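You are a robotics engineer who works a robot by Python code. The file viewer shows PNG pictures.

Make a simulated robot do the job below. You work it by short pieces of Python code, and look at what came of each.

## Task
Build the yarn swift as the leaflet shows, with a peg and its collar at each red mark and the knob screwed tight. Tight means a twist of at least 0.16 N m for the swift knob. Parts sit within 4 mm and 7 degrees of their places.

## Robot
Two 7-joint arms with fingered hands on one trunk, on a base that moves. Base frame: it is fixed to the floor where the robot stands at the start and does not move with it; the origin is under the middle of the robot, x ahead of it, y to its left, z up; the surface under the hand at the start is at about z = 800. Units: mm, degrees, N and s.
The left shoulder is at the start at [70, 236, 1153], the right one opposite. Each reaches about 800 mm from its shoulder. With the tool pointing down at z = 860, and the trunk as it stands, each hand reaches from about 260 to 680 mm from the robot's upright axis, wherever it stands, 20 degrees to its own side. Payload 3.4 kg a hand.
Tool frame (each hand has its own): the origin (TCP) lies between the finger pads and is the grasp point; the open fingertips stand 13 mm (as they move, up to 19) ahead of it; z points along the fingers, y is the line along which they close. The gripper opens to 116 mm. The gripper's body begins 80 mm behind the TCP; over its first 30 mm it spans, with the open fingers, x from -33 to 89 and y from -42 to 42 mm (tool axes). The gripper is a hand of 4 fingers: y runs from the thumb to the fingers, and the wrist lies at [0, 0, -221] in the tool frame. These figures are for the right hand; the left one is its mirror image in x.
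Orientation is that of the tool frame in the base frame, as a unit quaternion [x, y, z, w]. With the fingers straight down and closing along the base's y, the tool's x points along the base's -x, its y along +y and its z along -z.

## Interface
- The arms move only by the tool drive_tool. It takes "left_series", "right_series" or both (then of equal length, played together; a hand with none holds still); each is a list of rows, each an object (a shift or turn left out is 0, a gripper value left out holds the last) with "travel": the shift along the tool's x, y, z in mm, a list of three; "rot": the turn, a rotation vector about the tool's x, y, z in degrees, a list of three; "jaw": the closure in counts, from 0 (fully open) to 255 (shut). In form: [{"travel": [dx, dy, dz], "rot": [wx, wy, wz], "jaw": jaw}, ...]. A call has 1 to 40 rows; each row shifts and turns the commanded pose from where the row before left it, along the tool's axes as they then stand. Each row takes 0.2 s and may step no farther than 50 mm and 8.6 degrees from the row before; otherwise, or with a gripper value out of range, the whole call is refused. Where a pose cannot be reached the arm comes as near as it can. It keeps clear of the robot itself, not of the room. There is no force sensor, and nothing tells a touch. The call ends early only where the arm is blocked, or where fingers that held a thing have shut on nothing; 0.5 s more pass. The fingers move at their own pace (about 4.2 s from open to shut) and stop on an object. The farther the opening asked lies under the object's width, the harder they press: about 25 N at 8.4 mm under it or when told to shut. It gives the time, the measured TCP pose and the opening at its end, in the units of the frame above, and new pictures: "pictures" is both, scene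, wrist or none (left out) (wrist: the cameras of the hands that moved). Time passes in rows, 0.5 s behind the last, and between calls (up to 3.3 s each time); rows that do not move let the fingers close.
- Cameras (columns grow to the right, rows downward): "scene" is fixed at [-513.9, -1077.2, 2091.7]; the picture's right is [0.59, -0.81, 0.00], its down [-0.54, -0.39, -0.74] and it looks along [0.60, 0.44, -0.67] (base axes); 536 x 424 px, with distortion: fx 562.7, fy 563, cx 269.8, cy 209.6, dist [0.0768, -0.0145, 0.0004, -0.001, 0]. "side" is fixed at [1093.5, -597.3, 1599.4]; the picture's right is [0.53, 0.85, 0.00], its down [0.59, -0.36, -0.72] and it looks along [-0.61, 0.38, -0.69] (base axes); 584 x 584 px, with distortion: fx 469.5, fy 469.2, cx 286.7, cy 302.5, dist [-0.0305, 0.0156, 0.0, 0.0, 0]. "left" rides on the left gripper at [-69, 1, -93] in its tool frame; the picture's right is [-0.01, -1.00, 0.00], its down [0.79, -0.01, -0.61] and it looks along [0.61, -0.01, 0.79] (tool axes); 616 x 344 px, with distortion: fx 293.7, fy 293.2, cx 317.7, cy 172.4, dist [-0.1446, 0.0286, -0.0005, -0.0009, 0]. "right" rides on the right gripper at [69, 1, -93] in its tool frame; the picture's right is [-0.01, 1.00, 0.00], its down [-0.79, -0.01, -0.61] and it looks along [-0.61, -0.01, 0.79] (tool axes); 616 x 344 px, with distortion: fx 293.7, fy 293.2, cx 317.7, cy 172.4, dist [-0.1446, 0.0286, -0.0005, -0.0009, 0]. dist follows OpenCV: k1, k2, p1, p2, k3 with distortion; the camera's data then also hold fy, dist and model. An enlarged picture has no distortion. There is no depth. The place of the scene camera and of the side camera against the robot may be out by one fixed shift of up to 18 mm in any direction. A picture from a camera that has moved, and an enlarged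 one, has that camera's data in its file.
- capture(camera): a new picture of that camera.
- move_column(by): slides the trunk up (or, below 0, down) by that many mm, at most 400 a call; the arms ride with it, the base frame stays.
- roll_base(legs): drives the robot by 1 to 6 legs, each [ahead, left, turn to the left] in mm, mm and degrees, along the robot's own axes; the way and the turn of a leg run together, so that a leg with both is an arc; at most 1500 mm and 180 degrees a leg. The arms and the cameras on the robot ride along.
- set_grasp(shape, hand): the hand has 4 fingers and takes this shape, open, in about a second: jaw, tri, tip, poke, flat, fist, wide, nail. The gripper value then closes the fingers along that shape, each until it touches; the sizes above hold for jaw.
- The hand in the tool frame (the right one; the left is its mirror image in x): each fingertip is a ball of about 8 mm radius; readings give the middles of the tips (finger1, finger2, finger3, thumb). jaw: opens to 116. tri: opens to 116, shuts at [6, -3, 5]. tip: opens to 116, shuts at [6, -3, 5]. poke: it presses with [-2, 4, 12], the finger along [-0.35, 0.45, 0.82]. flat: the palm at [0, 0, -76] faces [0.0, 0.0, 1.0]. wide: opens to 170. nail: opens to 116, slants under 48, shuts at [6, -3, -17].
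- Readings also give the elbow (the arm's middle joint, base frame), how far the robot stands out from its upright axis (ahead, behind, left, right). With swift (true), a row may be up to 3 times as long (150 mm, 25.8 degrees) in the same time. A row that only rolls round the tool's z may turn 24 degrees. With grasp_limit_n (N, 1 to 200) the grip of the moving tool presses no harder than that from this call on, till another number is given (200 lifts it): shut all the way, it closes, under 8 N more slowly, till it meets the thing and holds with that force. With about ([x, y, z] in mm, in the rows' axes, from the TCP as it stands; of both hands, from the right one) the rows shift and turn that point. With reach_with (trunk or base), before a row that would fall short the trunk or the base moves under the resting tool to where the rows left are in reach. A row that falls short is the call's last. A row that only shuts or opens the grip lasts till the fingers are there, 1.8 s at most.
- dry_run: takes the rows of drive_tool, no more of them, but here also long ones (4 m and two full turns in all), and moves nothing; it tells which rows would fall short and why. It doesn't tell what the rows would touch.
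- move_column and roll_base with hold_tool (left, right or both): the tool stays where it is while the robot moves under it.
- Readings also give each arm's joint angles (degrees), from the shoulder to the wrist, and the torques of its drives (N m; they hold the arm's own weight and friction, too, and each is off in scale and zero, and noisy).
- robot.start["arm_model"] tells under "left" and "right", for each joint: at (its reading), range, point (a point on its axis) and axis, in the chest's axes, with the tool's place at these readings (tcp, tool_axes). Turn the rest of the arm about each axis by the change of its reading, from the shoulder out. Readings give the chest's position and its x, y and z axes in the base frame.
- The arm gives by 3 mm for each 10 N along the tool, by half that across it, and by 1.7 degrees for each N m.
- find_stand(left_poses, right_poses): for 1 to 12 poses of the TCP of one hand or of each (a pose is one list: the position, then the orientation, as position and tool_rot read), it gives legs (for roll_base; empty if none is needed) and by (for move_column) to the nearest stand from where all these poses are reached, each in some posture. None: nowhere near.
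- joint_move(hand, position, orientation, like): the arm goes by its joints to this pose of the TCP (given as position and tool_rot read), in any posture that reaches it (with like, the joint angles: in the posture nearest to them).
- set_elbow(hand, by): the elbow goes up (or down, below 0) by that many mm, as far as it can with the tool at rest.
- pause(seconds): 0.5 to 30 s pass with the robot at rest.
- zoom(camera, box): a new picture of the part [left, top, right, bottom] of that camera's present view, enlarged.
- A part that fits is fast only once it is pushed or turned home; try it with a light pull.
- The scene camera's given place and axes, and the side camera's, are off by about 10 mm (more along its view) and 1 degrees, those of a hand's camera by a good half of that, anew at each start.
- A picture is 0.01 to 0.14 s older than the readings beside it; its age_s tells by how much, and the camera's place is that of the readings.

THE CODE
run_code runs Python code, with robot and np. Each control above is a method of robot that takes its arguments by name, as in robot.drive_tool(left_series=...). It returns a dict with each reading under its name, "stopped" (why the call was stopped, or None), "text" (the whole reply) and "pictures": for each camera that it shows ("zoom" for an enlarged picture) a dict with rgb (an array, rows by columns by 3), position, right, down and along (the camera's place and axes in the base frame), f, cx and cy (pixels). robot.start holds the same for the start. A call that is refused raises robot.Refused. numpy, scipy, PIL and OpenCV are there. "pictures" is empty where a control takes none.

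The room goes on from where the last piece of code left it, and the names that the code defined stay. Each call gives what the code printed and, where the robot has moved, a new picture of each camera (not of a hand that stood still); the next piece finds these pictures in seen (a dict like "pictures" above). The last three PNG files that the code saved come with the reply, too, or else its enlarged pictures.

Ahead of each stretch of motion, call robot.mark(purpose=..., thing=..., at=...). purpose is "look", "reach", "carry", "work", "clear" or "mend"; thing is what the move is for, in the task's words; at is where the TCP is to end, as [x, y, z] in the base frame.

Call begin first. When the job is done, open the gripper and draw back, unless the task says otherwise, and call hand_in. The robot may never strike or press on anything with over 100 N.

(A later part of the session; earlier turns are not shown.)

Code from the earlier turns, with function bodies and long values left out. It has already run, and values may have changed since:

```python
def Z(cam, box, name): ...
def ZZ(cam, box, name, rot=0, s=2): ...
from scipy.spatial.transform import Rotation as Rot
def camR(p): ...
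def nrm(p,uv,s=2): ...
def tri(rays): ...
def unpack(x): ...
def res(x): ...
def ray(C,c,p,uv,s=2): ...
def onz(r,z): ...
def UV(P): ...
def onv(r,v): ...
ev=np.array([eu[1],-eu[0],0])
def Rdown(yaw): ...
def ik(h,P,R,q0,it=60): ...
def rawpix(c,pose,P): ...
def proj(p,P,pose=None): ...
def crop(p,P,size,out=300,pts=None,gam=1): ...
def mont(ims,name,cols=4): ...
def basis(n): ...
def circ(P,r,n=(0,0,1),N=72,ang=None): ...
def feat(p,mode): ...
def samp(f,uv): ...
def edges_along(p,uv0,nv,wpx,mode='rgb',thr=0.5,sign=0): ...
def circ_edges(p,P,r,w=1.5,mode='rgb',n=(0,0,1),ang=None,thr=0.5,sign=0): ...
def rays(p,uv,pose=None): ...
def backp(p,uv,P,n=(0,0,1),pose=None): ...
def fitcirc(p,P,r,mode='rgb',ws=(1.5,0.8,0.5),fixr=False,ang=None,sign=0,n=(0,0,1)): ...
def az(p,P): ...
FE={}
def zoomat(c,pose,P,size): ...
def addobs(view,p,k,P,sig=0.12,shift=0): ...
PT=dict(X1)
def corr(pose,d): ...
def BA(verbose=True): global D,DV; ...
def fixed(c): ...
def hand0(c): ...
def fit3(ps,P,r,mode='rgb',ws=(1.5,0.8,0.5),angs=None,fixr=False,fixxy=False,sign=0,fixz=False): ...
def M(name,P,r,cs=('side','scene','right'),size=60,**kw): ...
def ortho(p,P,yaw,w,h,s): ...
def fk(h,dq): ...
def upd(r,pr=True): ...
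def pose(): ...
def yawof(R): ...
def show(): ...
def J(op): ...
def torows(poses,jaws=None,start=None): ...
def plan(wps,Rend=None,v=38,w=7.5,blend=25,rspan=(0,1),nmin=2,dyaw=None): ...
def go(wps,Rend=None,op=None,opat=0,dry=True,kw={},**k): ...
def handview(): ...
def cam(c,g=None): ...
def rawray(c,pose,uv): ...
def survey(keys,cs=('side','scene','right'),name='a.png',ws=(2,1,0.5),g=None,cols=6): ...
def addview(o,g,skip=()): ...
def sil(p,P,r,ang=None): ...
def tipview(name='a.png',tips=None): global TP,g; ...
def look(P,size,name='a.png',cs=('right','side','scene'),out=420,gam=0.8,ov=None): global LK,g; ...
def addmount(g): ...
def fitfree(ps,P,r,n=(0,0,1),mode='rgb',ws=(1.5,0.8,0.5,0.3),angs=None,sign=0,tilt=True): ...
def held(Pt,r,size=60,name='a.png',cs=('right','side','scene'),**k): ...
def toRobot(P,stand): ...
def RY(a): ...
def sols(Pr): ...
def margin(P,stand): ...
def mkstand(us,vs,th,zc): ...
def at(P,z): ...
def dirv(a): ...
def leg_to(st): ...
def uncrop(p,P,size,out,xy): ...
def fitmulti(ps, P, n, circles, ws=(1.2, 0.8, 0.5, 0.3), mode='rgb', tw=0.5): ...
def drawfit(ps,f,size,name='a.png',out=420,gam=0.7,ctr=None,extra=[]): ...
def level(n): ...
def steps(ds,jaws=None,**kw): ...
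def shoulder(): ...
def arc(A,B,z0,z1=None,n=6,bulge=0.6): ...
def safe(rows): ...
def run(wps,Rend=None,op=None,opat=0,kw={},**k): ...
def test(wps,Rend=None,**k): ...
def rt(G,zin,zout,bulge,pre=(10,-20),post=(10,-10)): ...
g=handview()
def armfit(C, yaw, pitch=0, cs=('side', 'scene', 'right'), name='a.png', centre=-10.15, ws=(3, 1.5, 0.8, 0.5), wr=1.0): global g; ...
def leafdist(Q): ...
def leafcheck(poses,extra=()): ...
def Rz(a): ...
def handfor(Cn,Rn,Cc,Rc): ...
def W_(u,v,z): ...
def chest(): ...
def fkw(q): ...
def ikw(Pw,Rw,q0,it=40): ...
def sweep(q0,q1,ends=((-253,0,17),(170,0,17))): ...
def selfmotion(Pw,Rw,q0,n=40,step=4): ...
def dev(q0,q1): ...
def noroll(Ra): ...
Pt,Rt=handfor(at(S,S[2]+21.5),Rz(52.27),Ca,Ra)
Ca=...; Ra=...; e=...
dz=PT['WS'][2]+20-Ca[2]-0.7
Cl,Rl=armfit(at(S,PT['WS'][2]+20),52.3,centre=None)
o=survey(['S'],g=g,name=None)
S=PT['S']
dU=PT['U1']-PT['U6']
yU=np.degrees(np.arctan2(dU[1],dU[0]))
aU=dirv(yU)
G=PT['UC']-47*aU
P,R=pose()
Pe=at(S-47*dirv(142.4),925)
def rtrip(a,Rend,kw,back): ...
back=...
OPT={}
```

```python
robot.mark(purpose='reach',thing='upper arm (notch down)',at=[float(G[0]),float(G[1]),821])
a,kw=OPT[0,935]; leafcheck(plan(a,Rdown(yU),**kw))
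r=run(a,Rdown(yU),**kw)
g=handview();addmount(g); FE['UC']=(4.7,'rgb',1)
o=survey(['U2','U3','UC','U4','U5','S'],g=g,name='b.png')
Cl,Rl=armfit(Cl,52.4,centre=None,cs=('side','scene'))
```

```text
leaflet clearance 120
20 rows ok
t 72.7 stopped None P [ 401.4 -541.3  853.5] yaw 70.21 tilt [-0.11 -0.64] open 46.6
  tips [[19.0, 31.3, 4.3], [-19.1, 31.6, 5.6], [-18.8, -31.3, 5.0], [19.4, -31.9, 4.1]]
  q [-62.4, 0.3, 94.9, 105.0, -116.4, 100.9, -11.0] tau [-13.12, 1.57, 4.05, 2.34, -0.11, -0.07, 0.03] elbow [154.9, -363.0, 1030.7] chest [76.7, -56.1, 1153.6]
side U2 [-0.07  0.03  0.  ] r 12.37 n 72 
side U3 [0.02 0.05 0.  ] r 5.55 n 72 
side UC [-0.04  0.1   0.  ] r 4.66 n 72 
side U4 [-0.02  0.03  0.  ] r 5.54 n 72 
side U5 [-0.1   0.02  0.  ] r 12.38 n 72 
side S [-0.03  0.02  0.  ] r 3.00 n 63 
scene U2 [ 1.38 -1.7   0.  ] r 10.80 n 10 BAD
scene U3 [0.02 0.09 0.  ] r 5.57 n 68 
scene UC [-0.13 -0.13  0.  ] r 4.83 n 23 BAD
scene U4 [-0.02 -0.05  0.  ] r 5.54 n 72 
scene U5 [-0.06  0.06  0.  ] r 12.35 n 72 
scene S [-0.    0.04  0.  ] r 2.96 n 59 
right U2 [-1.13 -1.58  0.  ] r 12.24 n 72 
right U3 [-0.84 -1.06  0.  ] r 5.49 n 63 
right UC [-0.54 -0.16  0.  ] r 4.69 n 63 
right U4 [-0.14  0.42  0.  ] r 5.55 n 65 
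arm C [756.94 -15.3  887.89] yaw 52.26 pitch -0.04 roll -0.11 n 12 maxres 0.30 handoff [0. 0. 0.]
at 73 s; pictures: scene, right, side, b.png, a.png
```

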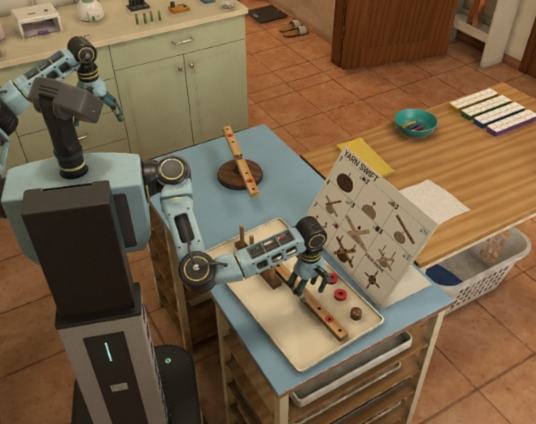

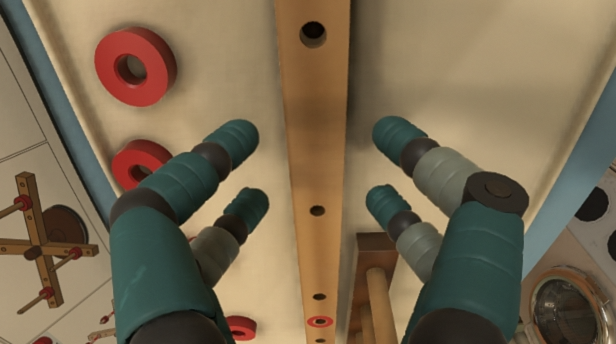

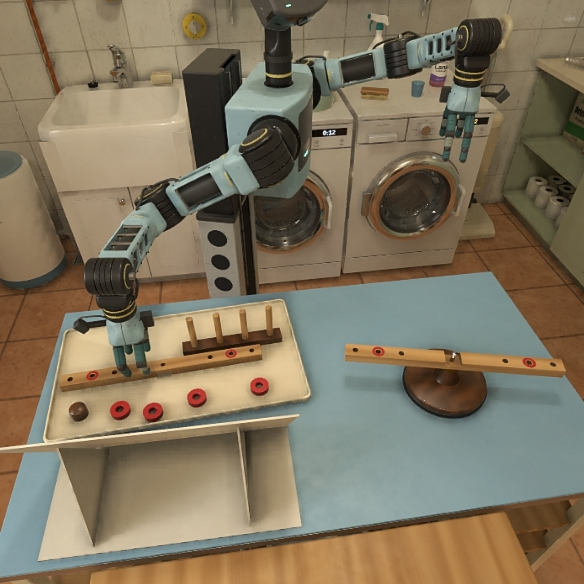

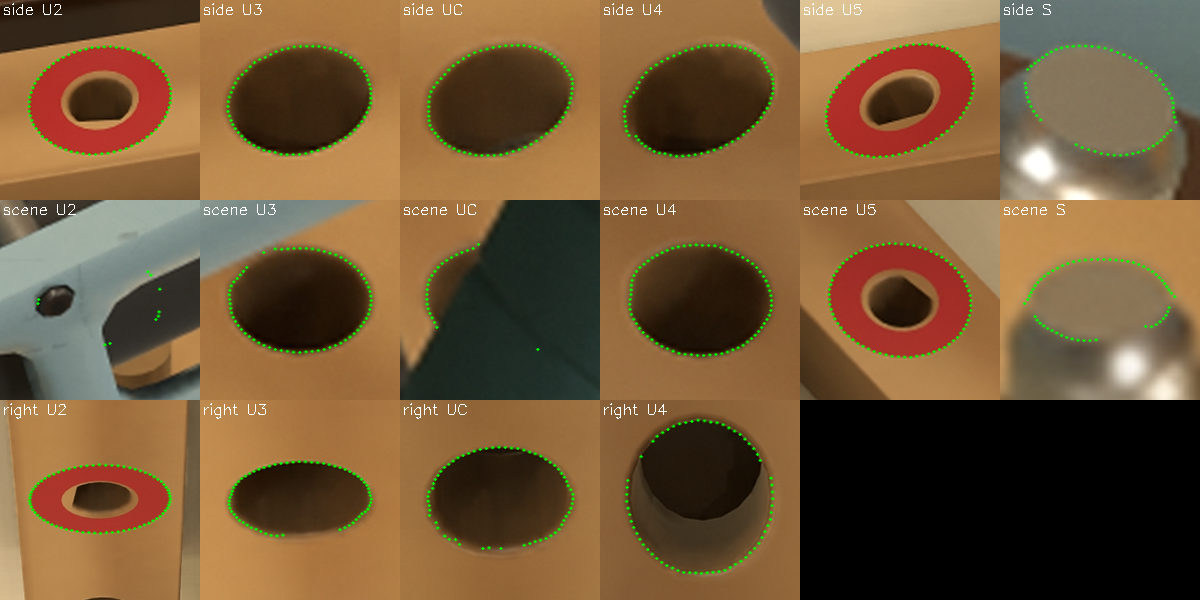

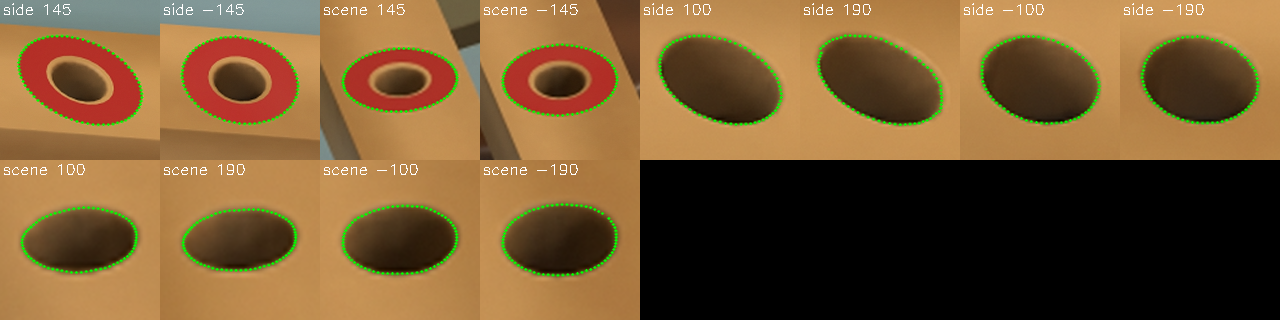

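```python
addview(o,g); BA(False); S=PT['S']; G=PT['UC']-47*aU
r=run([at(G,838),at(G,821.5)],Rdown(yU),v=10,blend=8)
r=upd(robot.drive_tool(right_series=[{'jaw':255},{}],grasp_limit_n=22))
robot.mark(purpose='carry',thing='upper arm (notch down)',at=[794,-44,884])
r=steps([4,9,ev*2+[0,0,12],ev*3+[0,0,8]])
P,R=pose(); Ca,Ra=armfit(P+47*aU+[0,0,3],yU,-1,centre=0); print(R.T@(Ca-P)); Ra=noroll(Ra)
Pt,Rt=handfor(at(S,S[2]+24),Rz(142.26),Ca,Ra)
ENDS=[(-258,0,17),(165,0,17)]
for mid in ([(-325,625,940),(0,670,948)],[(-320,640,935),(0,700,948)]):
    a=[W_(*m) for m in mid]+[at(Pt,945),Pt]; kw=dict(blend=60,v=36,rspan=(0.55,0.95))
    ok=test(a,Rt,**kw); leafcheck(plan(a,Rt,**kw),ENDS)
```

```text
6 rows ok
t 74.4 stopped None P [ 401.8 -541.2  820.5] yaw 70.21 tilt [-0.07  0.09] open 46.6
  tips [[19.0, 31.3, 4.3], [-19.1, 31.6, 5.6], [-18.8, -31.3, 5.0], [19.4, -31.9, 4.1]]
  q [-56.5, 0.2, 94.0, 102.0, -122.3, 100.1, -14.4] tau [-12.7, 2.68, 3.76, 2.34, -0.09, -0.06, -0.09] elbow [165.2, -351.4, 1006.0] chest [76.8, -54.8, 1154.2]
t 75.9 stopped None P [ 401.6 -541.3  820.2] yaw 70.21 tilt [-0.07  0.09] open 27.7
  tips [[19.8, 20.1, 4.0], [-19.1, 19.1, 3.3], [-19.2, -20.3, 4.3], [19.0, -20.1, 3.6]]
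  q [-56.5, 0.1, 94.0, 102.0, -122.3, 100.0, -14.4] tau [-13.8, 2.32, 4.32, 2.57, -0.03, 0.05, -0.06] elbow [164.8, -353.0, 1004.8] chest [77.0, -55.0, 1154.2]
t 77.2 stopped None P [ 406.4 -544.4  851.9] yaw 70.21 tilt [0. 0.] open 27.8
  tips [[19.8, 20.1, 4.0], [-18.4, 19.9, 4.4], [-19.2, -20.3, 4.3], [19.0, -20.1, 3.6]]
  q [-59.0, 1.9, 96.9, 103.4, -119.2, 103.6, -12.6] tau [-14.65, 2.77, 4.4, 2.49, 0.09, 0.12, -0.01] elbow [165.5, -361.7, 1019.3] chest [77.1, -55.1, 1154.2]
arm C [ 422.31 -499.12  856.52] yaw 70.15 pitch -0.73 roll -0.08 n 11 maxres 0.32 handoff [-0.27  0.01 -0.02]
[-47.99   0.36  -4.62]
27 every row is in reach
leaflet clearance 33
27 every row is in reach
leaflet clearance 19
at 77 s; pictures: scene, right, side, a.png
```

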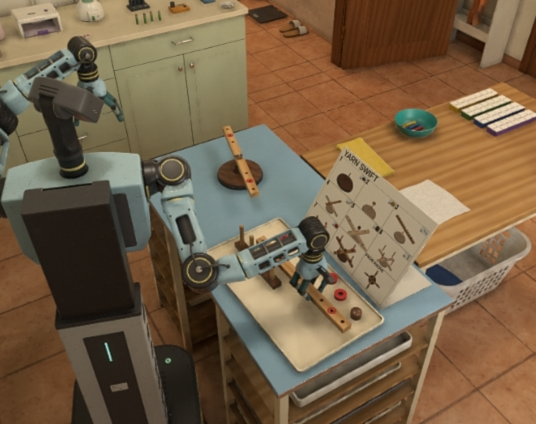

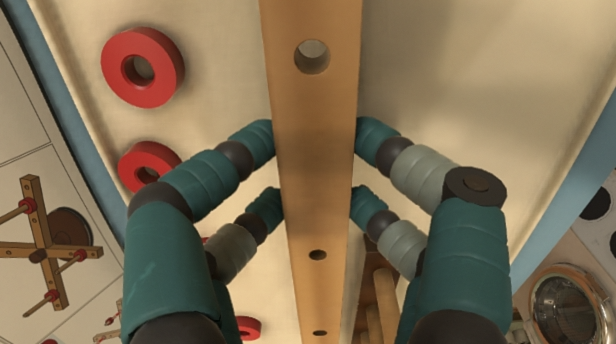

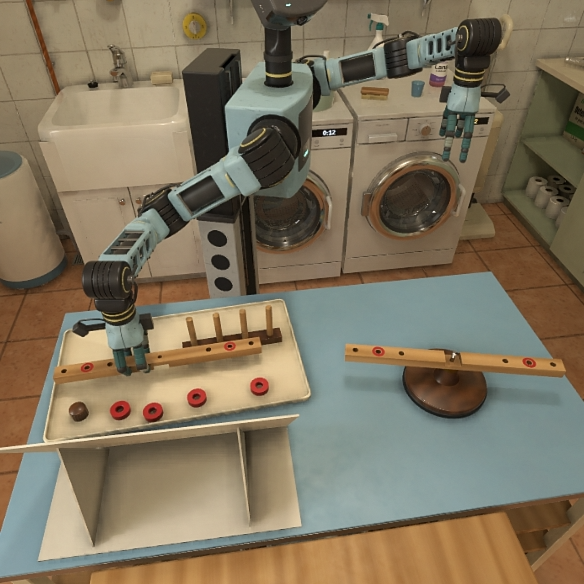

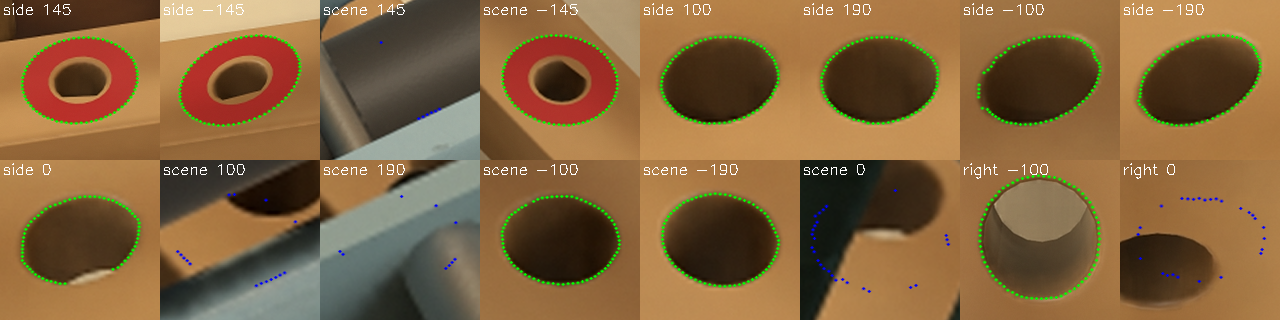

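```python
Pt,Rt=handfor(at(S,S[2]+17),Rz(142.26),Ca,Ra)
a=[W_(-325,625,940),W_(20,665,948),at(Pt,945),Pt]; kw=dict(blend=60,v=40,rspan=(0.6,0.95),w=8.3)
assert leafcheck(plan(a,Rt,**kw),ENDS)>35
r=run(a,Rt,**kw)
P,R=pose(); Ca,Ra=armfit(P+R@np.array([-48,0.36,-4.6]),yawof(R),0,centre=0); Ra=noroll(Ra); addmount(g)
Cl,Rl=armfit(Cl,52.26,centre=None,cs=('side','scene'),name='c.png')
print(Ca-10*Ra[:,2]-S); _=look(S,90,name='b.png')
```

```text
leaflet clearance 47
27 rows ok
t 84.0 stopped None P [796.3 -45.2 920. ] yaw 142.30 tilt [-0.43  0.87] open 27.8
  tips [[19.5, 18.9, 4.0], [-18.4, 19.9, 4.4], [-19.2, -20.3, 4.3], [19.0, -20.1, 3.6]]
  q [-53.7, 118.0, 31.2, 68.2, -63.5, 72.9, -11.0] tau [15.79, 4.13, 3.87, -2.7, 0.0, 0.15, -0.01] elbow [555.7, -228.5, 1216.2] chest [78.4, -54.5, 1154.5]
arm C [759.31 -15.27 923.45] yaw 142.27 pitch 0.12 roll 0.06 n 13 maxres 0.25 handoff [-0.47 -0.17  1.67]
arm C [756.8  -15.03 887.56] yaw 52.35 pitch -0.13 roll -0.07 n 9 maxres 0.12 handoff [0. 0. 0.]
[ 2.66 -0.59 10.68]
at 84 s; pictures: scene, right, side, a.png, c.png, b.png
```

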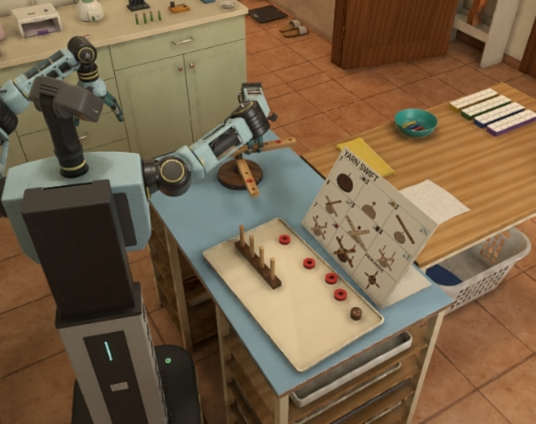

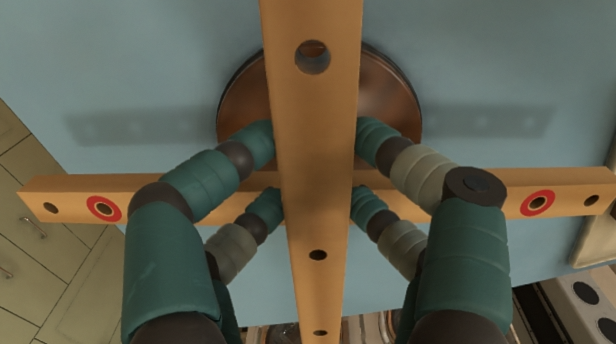

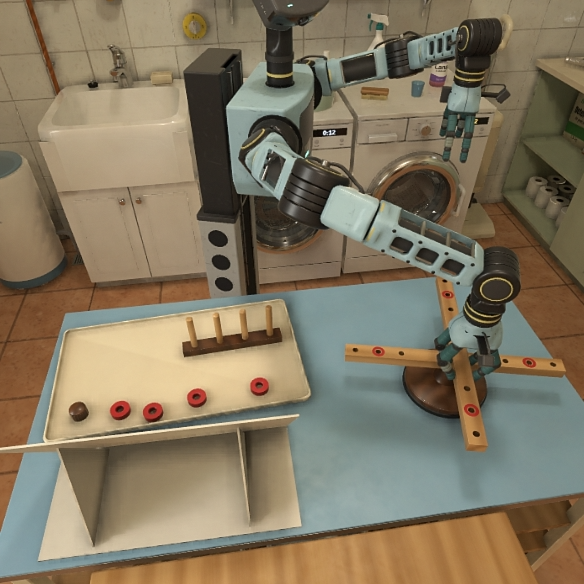

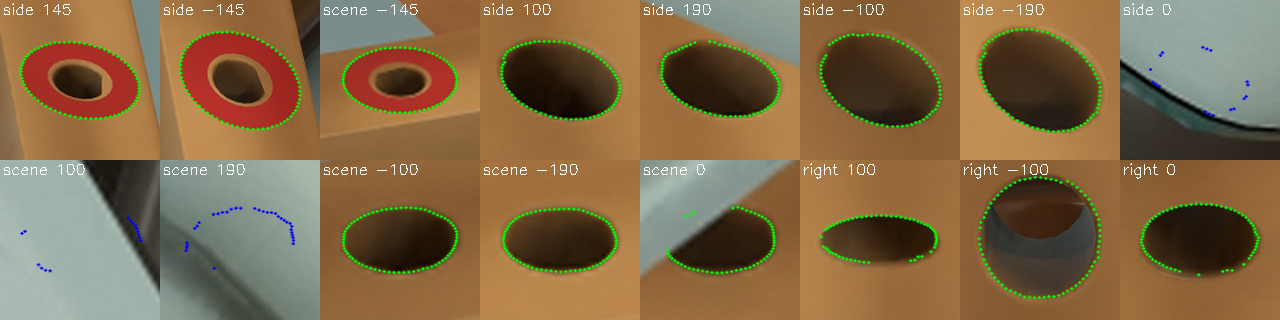

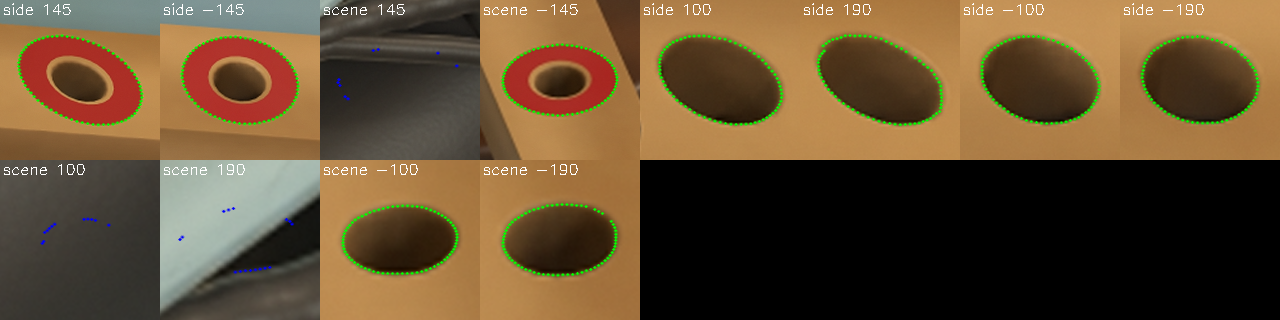

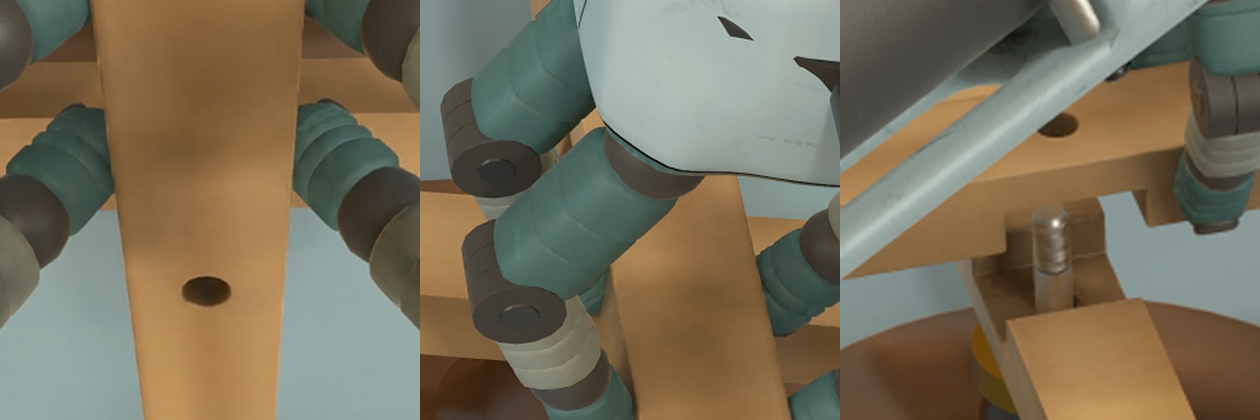

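```python
Cx=0.4*S+0.6*Cl
Pt,Rt=handfor(at(Cx,S[2]+11.8),Rz(142.32),Ca,Ra)
r=go([Pt],Rt,dry=False,v=4)
Ca,Ra=armfit(at(Cx,S[2]+11.8),142.3,centre=0);Ra=noroll(Ra);e=Ca-15*Ra[:,2]-Cx;print(e)
if np.linalg.norm(e[:2])<1.3:
    r=steps([[-e[0],-e[1],-0.5],-2,-3,-3,-3])
    Ca,Ra=armfit(at(Cx,Ca[2]-11.5),142.3,centre=None);Ra=noroll(Ra);e=Ca-15*Ra[:,2]-Cx;print(e)
_=look(S-[0,0,10],80,name='b.png')
```

```text
t 85.3 stopped None P [793.  -43.9 911.2] yaw 142.30 tilt [-0.43  0.87] open 27.8
  tips [[19.5, 18.9, 4.0], [-18.4, 19.9, 4.4], [-19.2, -20.3, 4.3], [19.0, -20.1, 3.6]]
  q [-54.1, 117.7, 30.8, 69.4, -63.7, 71.6, -10.2] tau [15.69, 4.06, 3.93, -3.04, -0.04, 0.06, 0.04] elbow [555.8, -226.6, 1213.6] chest [78.4, -54.4, 1154.5]
arm C [755.49 -14.31 915.57] yaw 142.28 pitch 0.13 roll 0.07 n 13 maxres 0.14 handoff [-0.19 -0.28  0.57]
[-1.27  0.6   6.92]
at 85 s; pictures: scene, right, side, a.png, b.png
```

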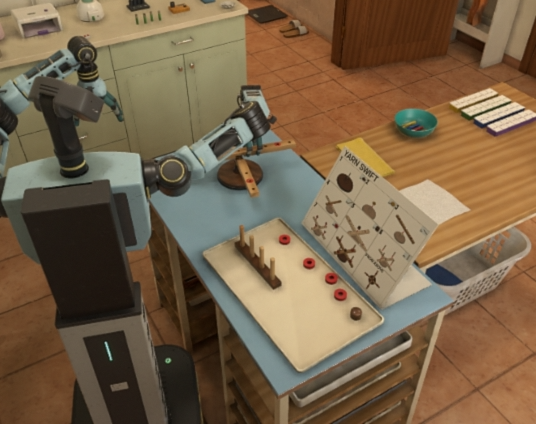

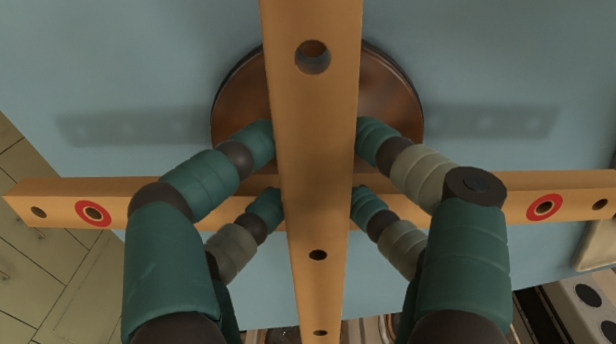

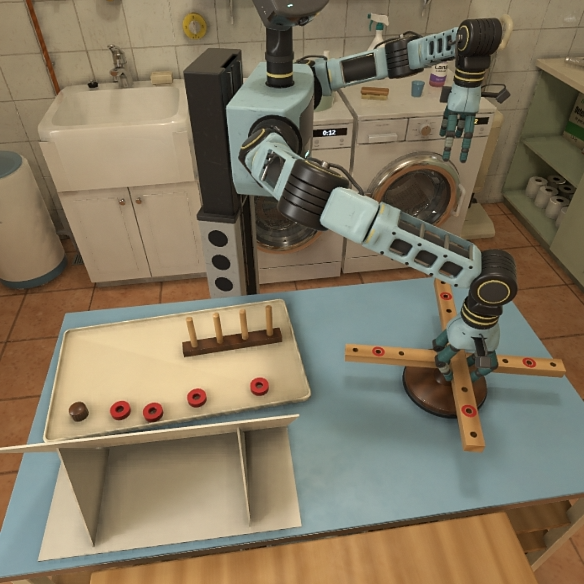

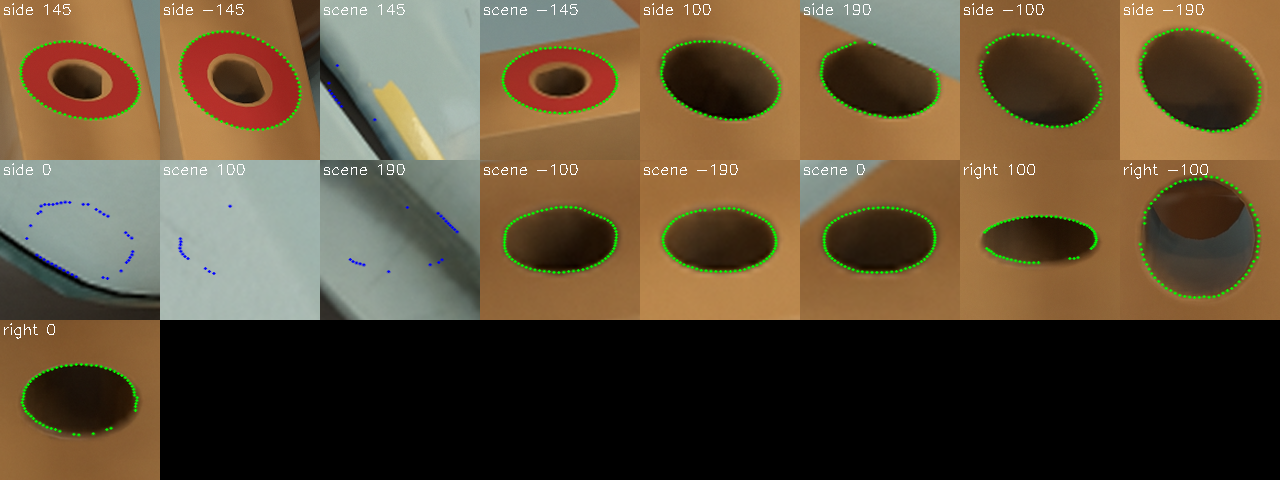

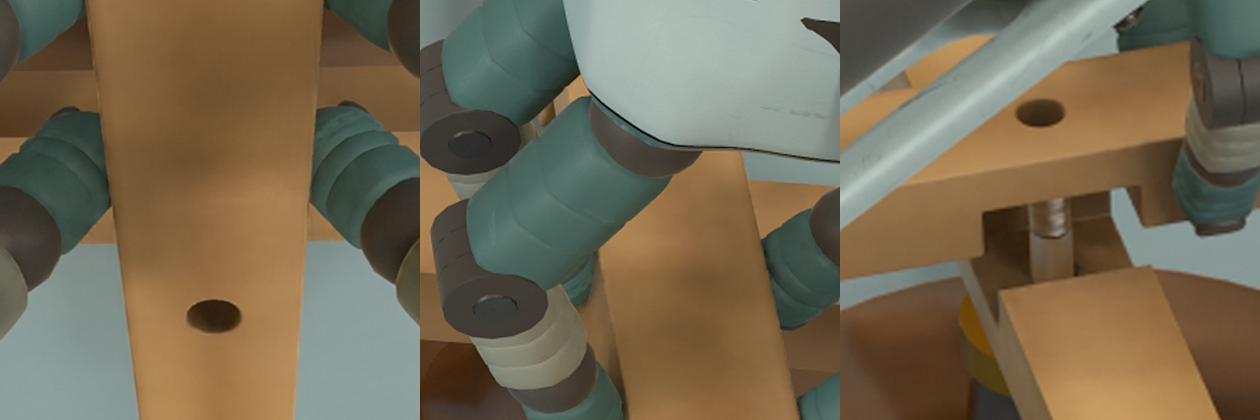

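```python
r=steps([[-e[0]*0.9,-e[1]*0.9,-1],-1.5,-2,-2])
Ca,Ra=armfit(at(Cx,Ca[2]-6.5),142.3,centre=None);Ra=noroll(Ra);e=Ca-20*Ra[:,2]-Cl;print(e)
if np.linalg.norm(e[:2])<0.8 and abs(e[2]-1.5)<1.5:
    r=steps([[-e[0]*0.7,-e[1]*0.7,-0.5],-2,-3,-3])
    Ca,Ra=armfit(at(Cx,Ca[2]-8.5),142.3,centre=None);Ra=noroll(Ra);e=Ca-20*Ra[:,2]-Cl;print(e)
_=look(S-[0,0,10],80,name='b.png')
```

```text
t 86.5 stopped None P [791.7 -44.8 903.7] yaw 142.30 tilt [-0.43  0.87] open 27.9
  tips [[19.5, 18.9, 4.0], [-18.6, 18.9, 4.3], [-19.2, -20.3, 4.3], [19.0, -20.1, 3.6]]
  q [-55.0, 117.8, 30.7, 69.1, -63.5, 70.8, -10.5] tau [14.48, 4.39, 3.85, -2.91, 0.0, -0.02, 0.03] elbow [560.0, -225.2, 1213.0] chest [78.5, -54.4, 1154.5]
arm C [755.98 -15.02 909.87] yaw 142.35 pitch 0.03 roll 0.09 n 11 maxres 0.15 handoff [ 0.33 -0.41  0.67]
[-0.83  0.01  2.3 ]
at 86 s; pictures: scene, right, side, a.png, b.png
```

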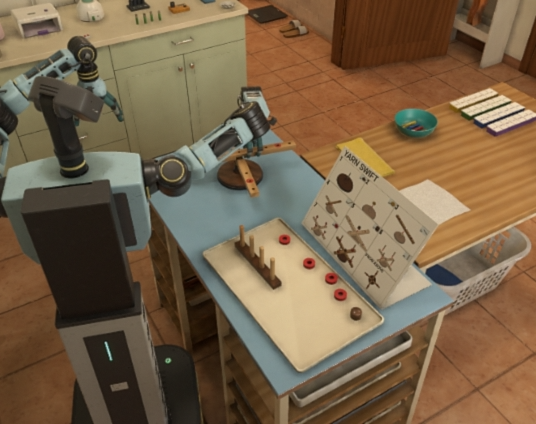

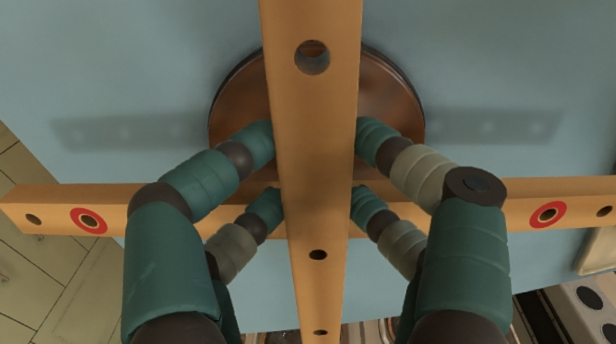

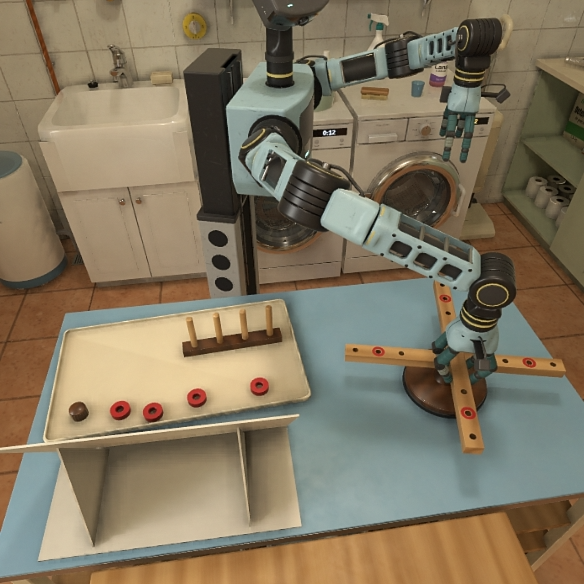

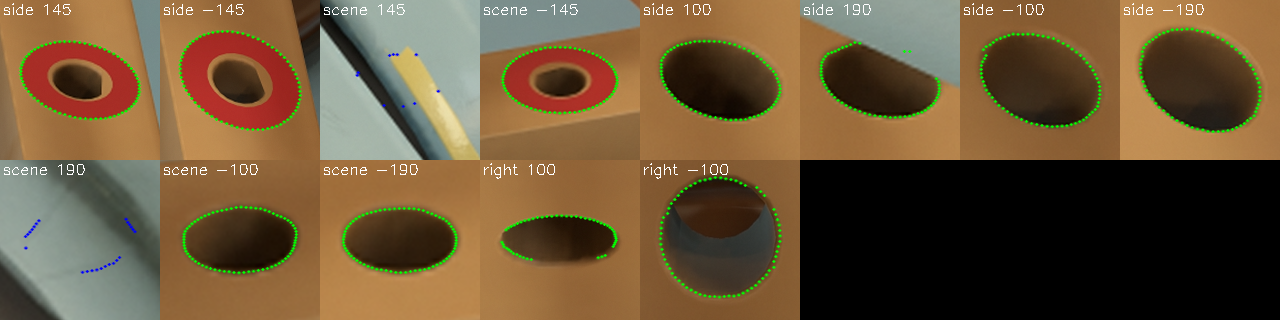

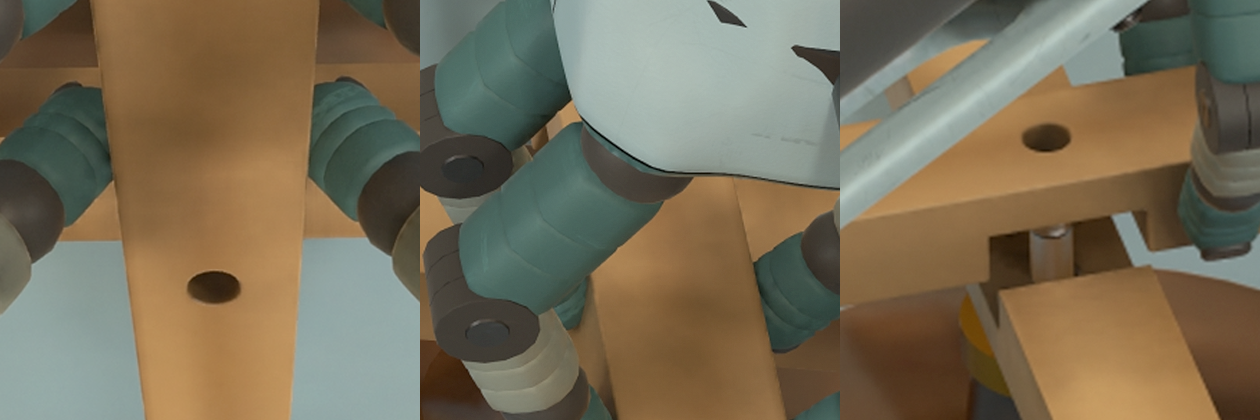

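```python
r=steps([[0.8,0,-0.7],-2,-3,-3,-2])
Ca,Ra=armfit(at(Cx,Ca[2]-10.7),142.3,centre=None);Ra=noroll(Ra);e=Ca-20*Ra[:,2]-Cl;print(e)
Cl,Rl=armfit(Cl,52.3,centre=None,cs=('side','scene'),name=None)
_=look(S-[0,0,10],80,name='b.png')
```

```text
t 87.8 stopped None P [795.1 -42.  893.2] yaw 142.30 tilt [-0.5   1.02] open 27.9
  tips [[19.5, 18.9, 4.0], [-19.1, 19.9, 4.1], [-19.2, -20.3, 4.3], [19.0, -20.1, 3.6]]
  q [-55.6, 119.8, 27.3, 68.1, -60.0, 68.1, -11.9] tau [14.96, 4.48, 3.6, -3.42, -0.09, -0.15, -0.05] elbow [559.7, -216.7, 1214.9] chest [78.4, -54.3, 1154.2]
arm C [757.61 -14.49 898.7 ] yaw 142.37 pitch 0.05 roll 0.08 n 11 maxres 0.11 handoff [-0.68  0.54  0.11]
[ 0.79  0.54 -8.87]
arm C [756.8  -15.01 887.56] yaw 52.36 pitch -0.13 roll -0.07 n 9 maxres 0.12 handoff [0. 0. 0.]
at 88 s; pictures: scene, right, side, a.png, b.png
```

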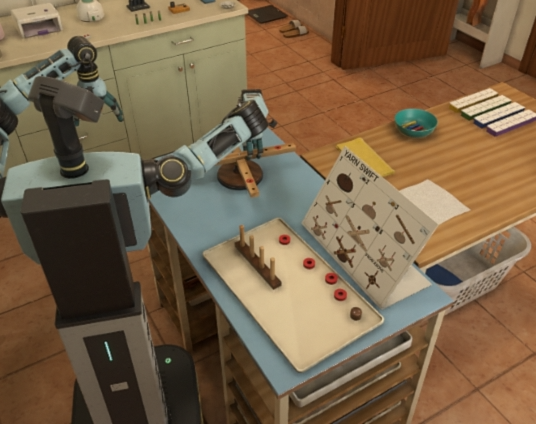

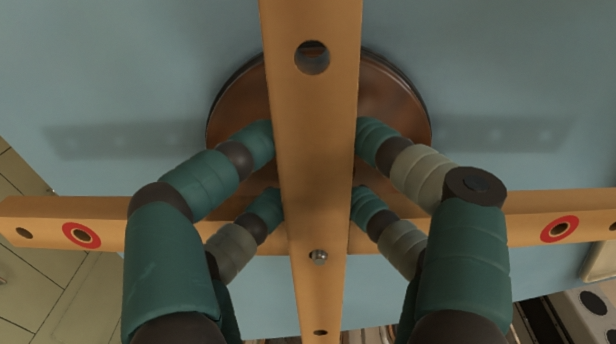

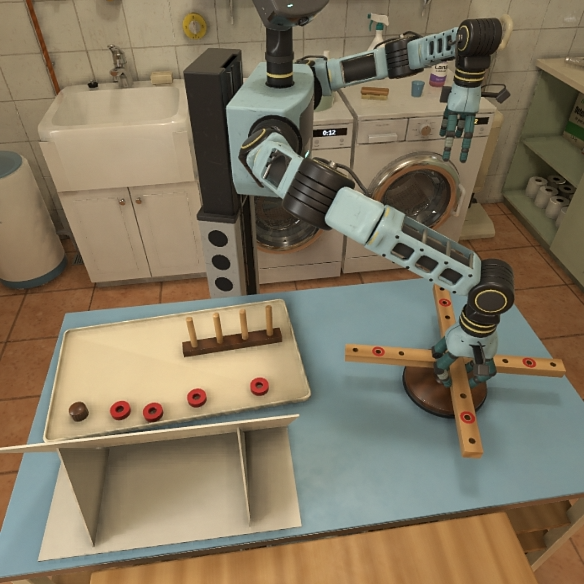

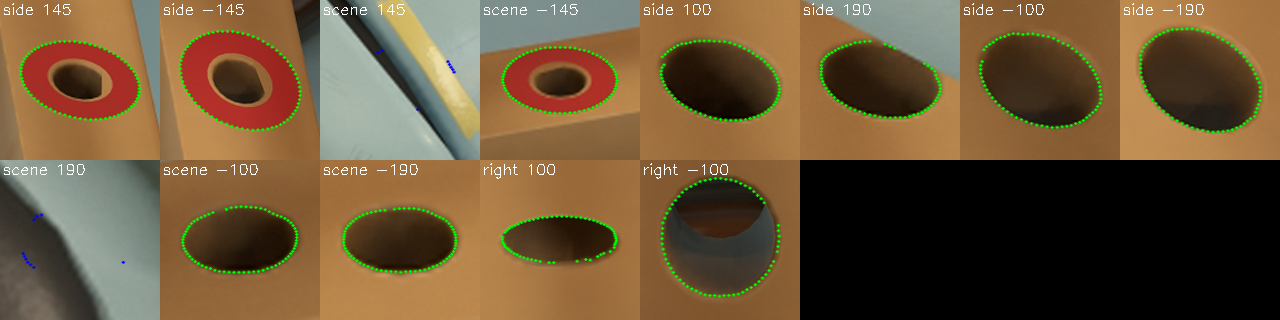

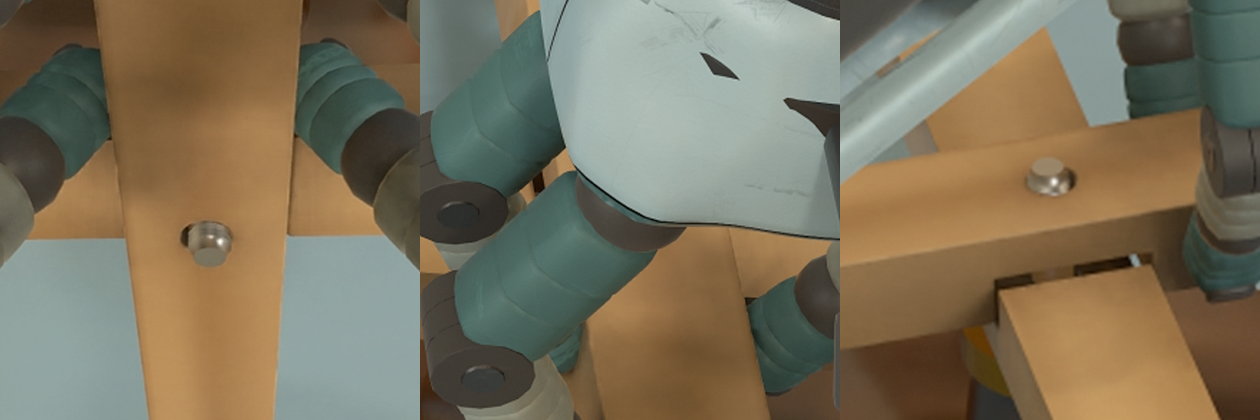

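```python
r=steps([[-0.5,-0.4,-1],-2.5,-3.5,-2.7,-1.5,-0.6])
Ca,Ra=armfit(at(Cx,887.8),142.3,centre=None);Ra=noroll(Ra);print(Ca-Cl)
if abs(Ca[2]-Cl[2])<1.2:
    r=upd(robot.drive_tool(right_series=[{'jaw':J(46)}]))
    Cu,Ru=armfit(Ca,142.3,centre=None)
_=look(S-[0,0,10],80,name='b.png')
```

```text
t 89.5 stopped None P [793.3 -44.1 882.1] yaw 142.30 tilt [-0.5   1.02] open 28.1
  tips [[19.5, 18.9, 4.0], [-19.4, 19.2, 4.4], [-19.2, -20.3, 4.3], [19.0, -20.1, 3.6]]
  q [-57.0, 119.8, 27.2, 68.2, -59.9, 66.5, -11.9] tau [13.86, 3.58, 3.47, -2.93, 0.17, 0.13, -0.11] elbow [559.7, -218.7, 1211.6] chest [78.3, -54.4, 1154.2]
arm C [756.51 -15.07 887.73] yaw 142.37 pitch 0.15 roll 0.08 n 11 maxres 0.13 handoff [-0.56 -0.24  0.19]
[-0.29 -0.06  0.17]
t 90.5 stopped None P [792.8 -44.3 881.8] yaw 142.19 tilt [-0.18  0.55] open 46.2
  tips [[19.3, 31.0, 4.4], [-18.8, 31.4, 3.8], [-19.1, -30.7, 4.4], [18.5, -30.8, 4.6]]
  q [-56.8, 120.0, 26.9, 68.5, -60.2, 66.4, -11.4] tau [14.71, 3.64, 3.46, -3.25, -0.02, 0.04, -0.05] elbow [556.9, -216.9, 1213.8] chest [78.1, -54.4, 1154.2]
arm C [756.49 -14.88 887.71] yaw 142.14 pitch -0.06 roll 0.06 n 11 maxres 0.10 handoff [ 0.46 -0.32 -0.06]
at 91 s; pictures: scene, right, side, a.png, b.png
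```

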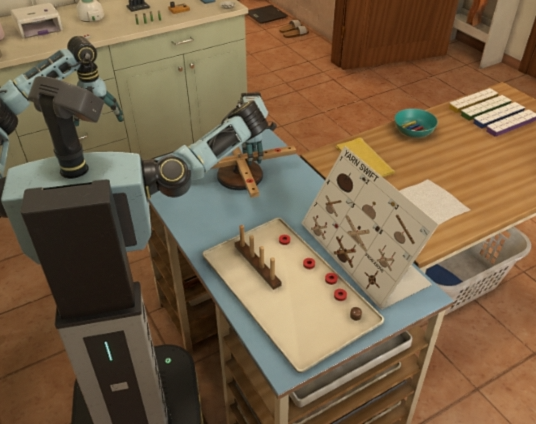

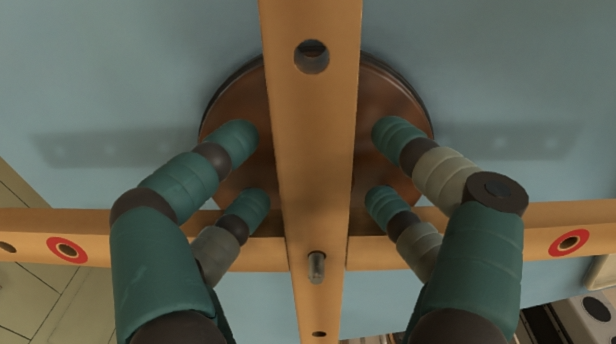

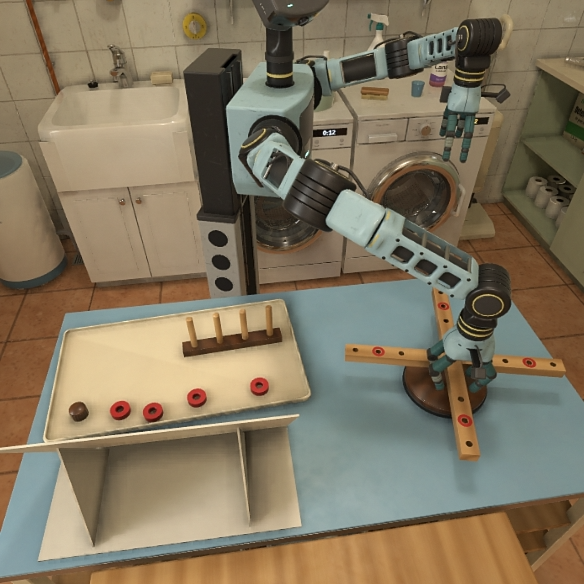

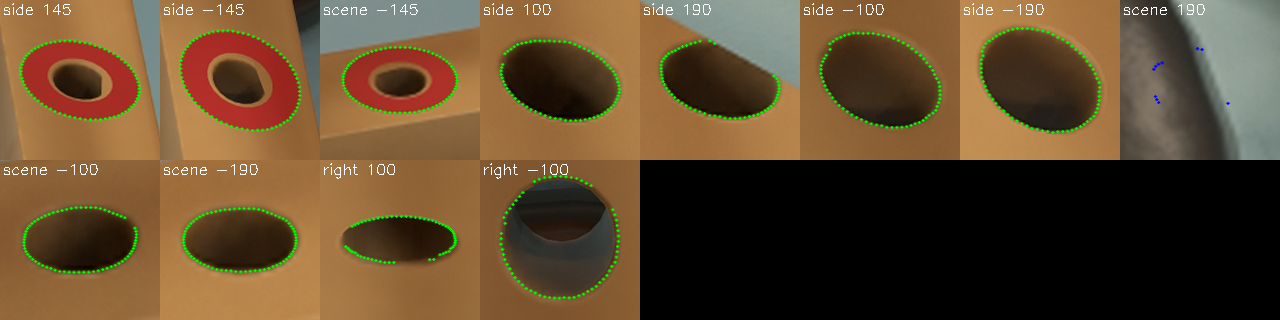

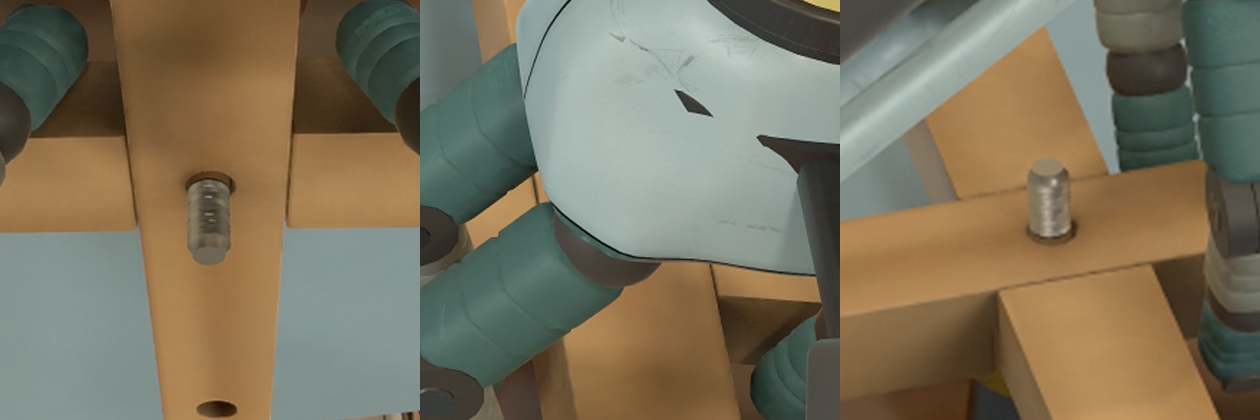

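```python
K=PT['K'];print(K,UV(K));P,R=pose()
back=[(at(K,823),Rdown(185)),(at(K,870),Rdown(185)),(W_(-380,670,935),Rdown(185)),(W_(-100,670,935),Rdown(225)),(W_(100,680,935),Rdown(260)),(at(S,935),Rdown(290)),(at(S,905),Rdown(290))]
done=False
for vm,z in ((660,930),(630,930),(690,925),(630,920)):
    a=[at(P,z),W_(-50,vm,z),W_(-350,665,z),at(K,890),at(K,855)];kw=dict(blend=60,v=42,rspan=(0.05,0.6))
    if rtrip(a,Rdown(185),kw,back) and leafcheck(plan(a,Rdown(185),**kw))>25: done=True;break
if done:
    robot.mark(purpose='reach',thing='swift knob',at=[float(K[0]),float(K[1]),823])
    r=run(a,Rdown(185),op=28,opat=5,**kw)
    look(K+[0,0,10],70,name=None);addmount(g)
    KC=[(0,15.9,np.arange(-75,76,4.))]
    for c in LK:
        f=fitcirc(LK[c],K,15.9,ang=az(LK[c],K)+np.arange(-75,76,4.),fixr=True); print(c,f['P']-K,f['n'])
    drawfit(list(LK.values()),dict(P=K,n=np.array([0,0,1.]),circles=KC+[(21,15.9,None)]),80)
```

```text
[ 434.92 -680.68  805.07] [-444.93  674.18  805.07]
22 29 every row is in reach
leaflet clearance 48
22 rows ok
t 96.1 stopped None P [ 436.8 -680.9  854.8] yaw -174.84 tilt [-0.24  0.22] open 28.5
  tips [[18.8, 22.5, 5.2], [-18.9, 21.4, 4.1], [-18.3, -22.4, 3.5], [19.5, -21.6, 5.4]]
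  q [-64.8, 29.2, 102.2, 53.4, -122.4, 95.6, -148.8] tau [-14.0, 3.12, 3.0, 2.57, -0.05, -0.06, 0.04] elbow [274.5, -419.8, 1063.4] chest [77.0, -56.0, 1153.9]
right [0.11 0.5  0.  ] 34
side [-0.24  0.09  0.  ] 36
scene [0.01 0.18 0.  ] 35
at 96 s; pictures: scene, right, side, a.png
```

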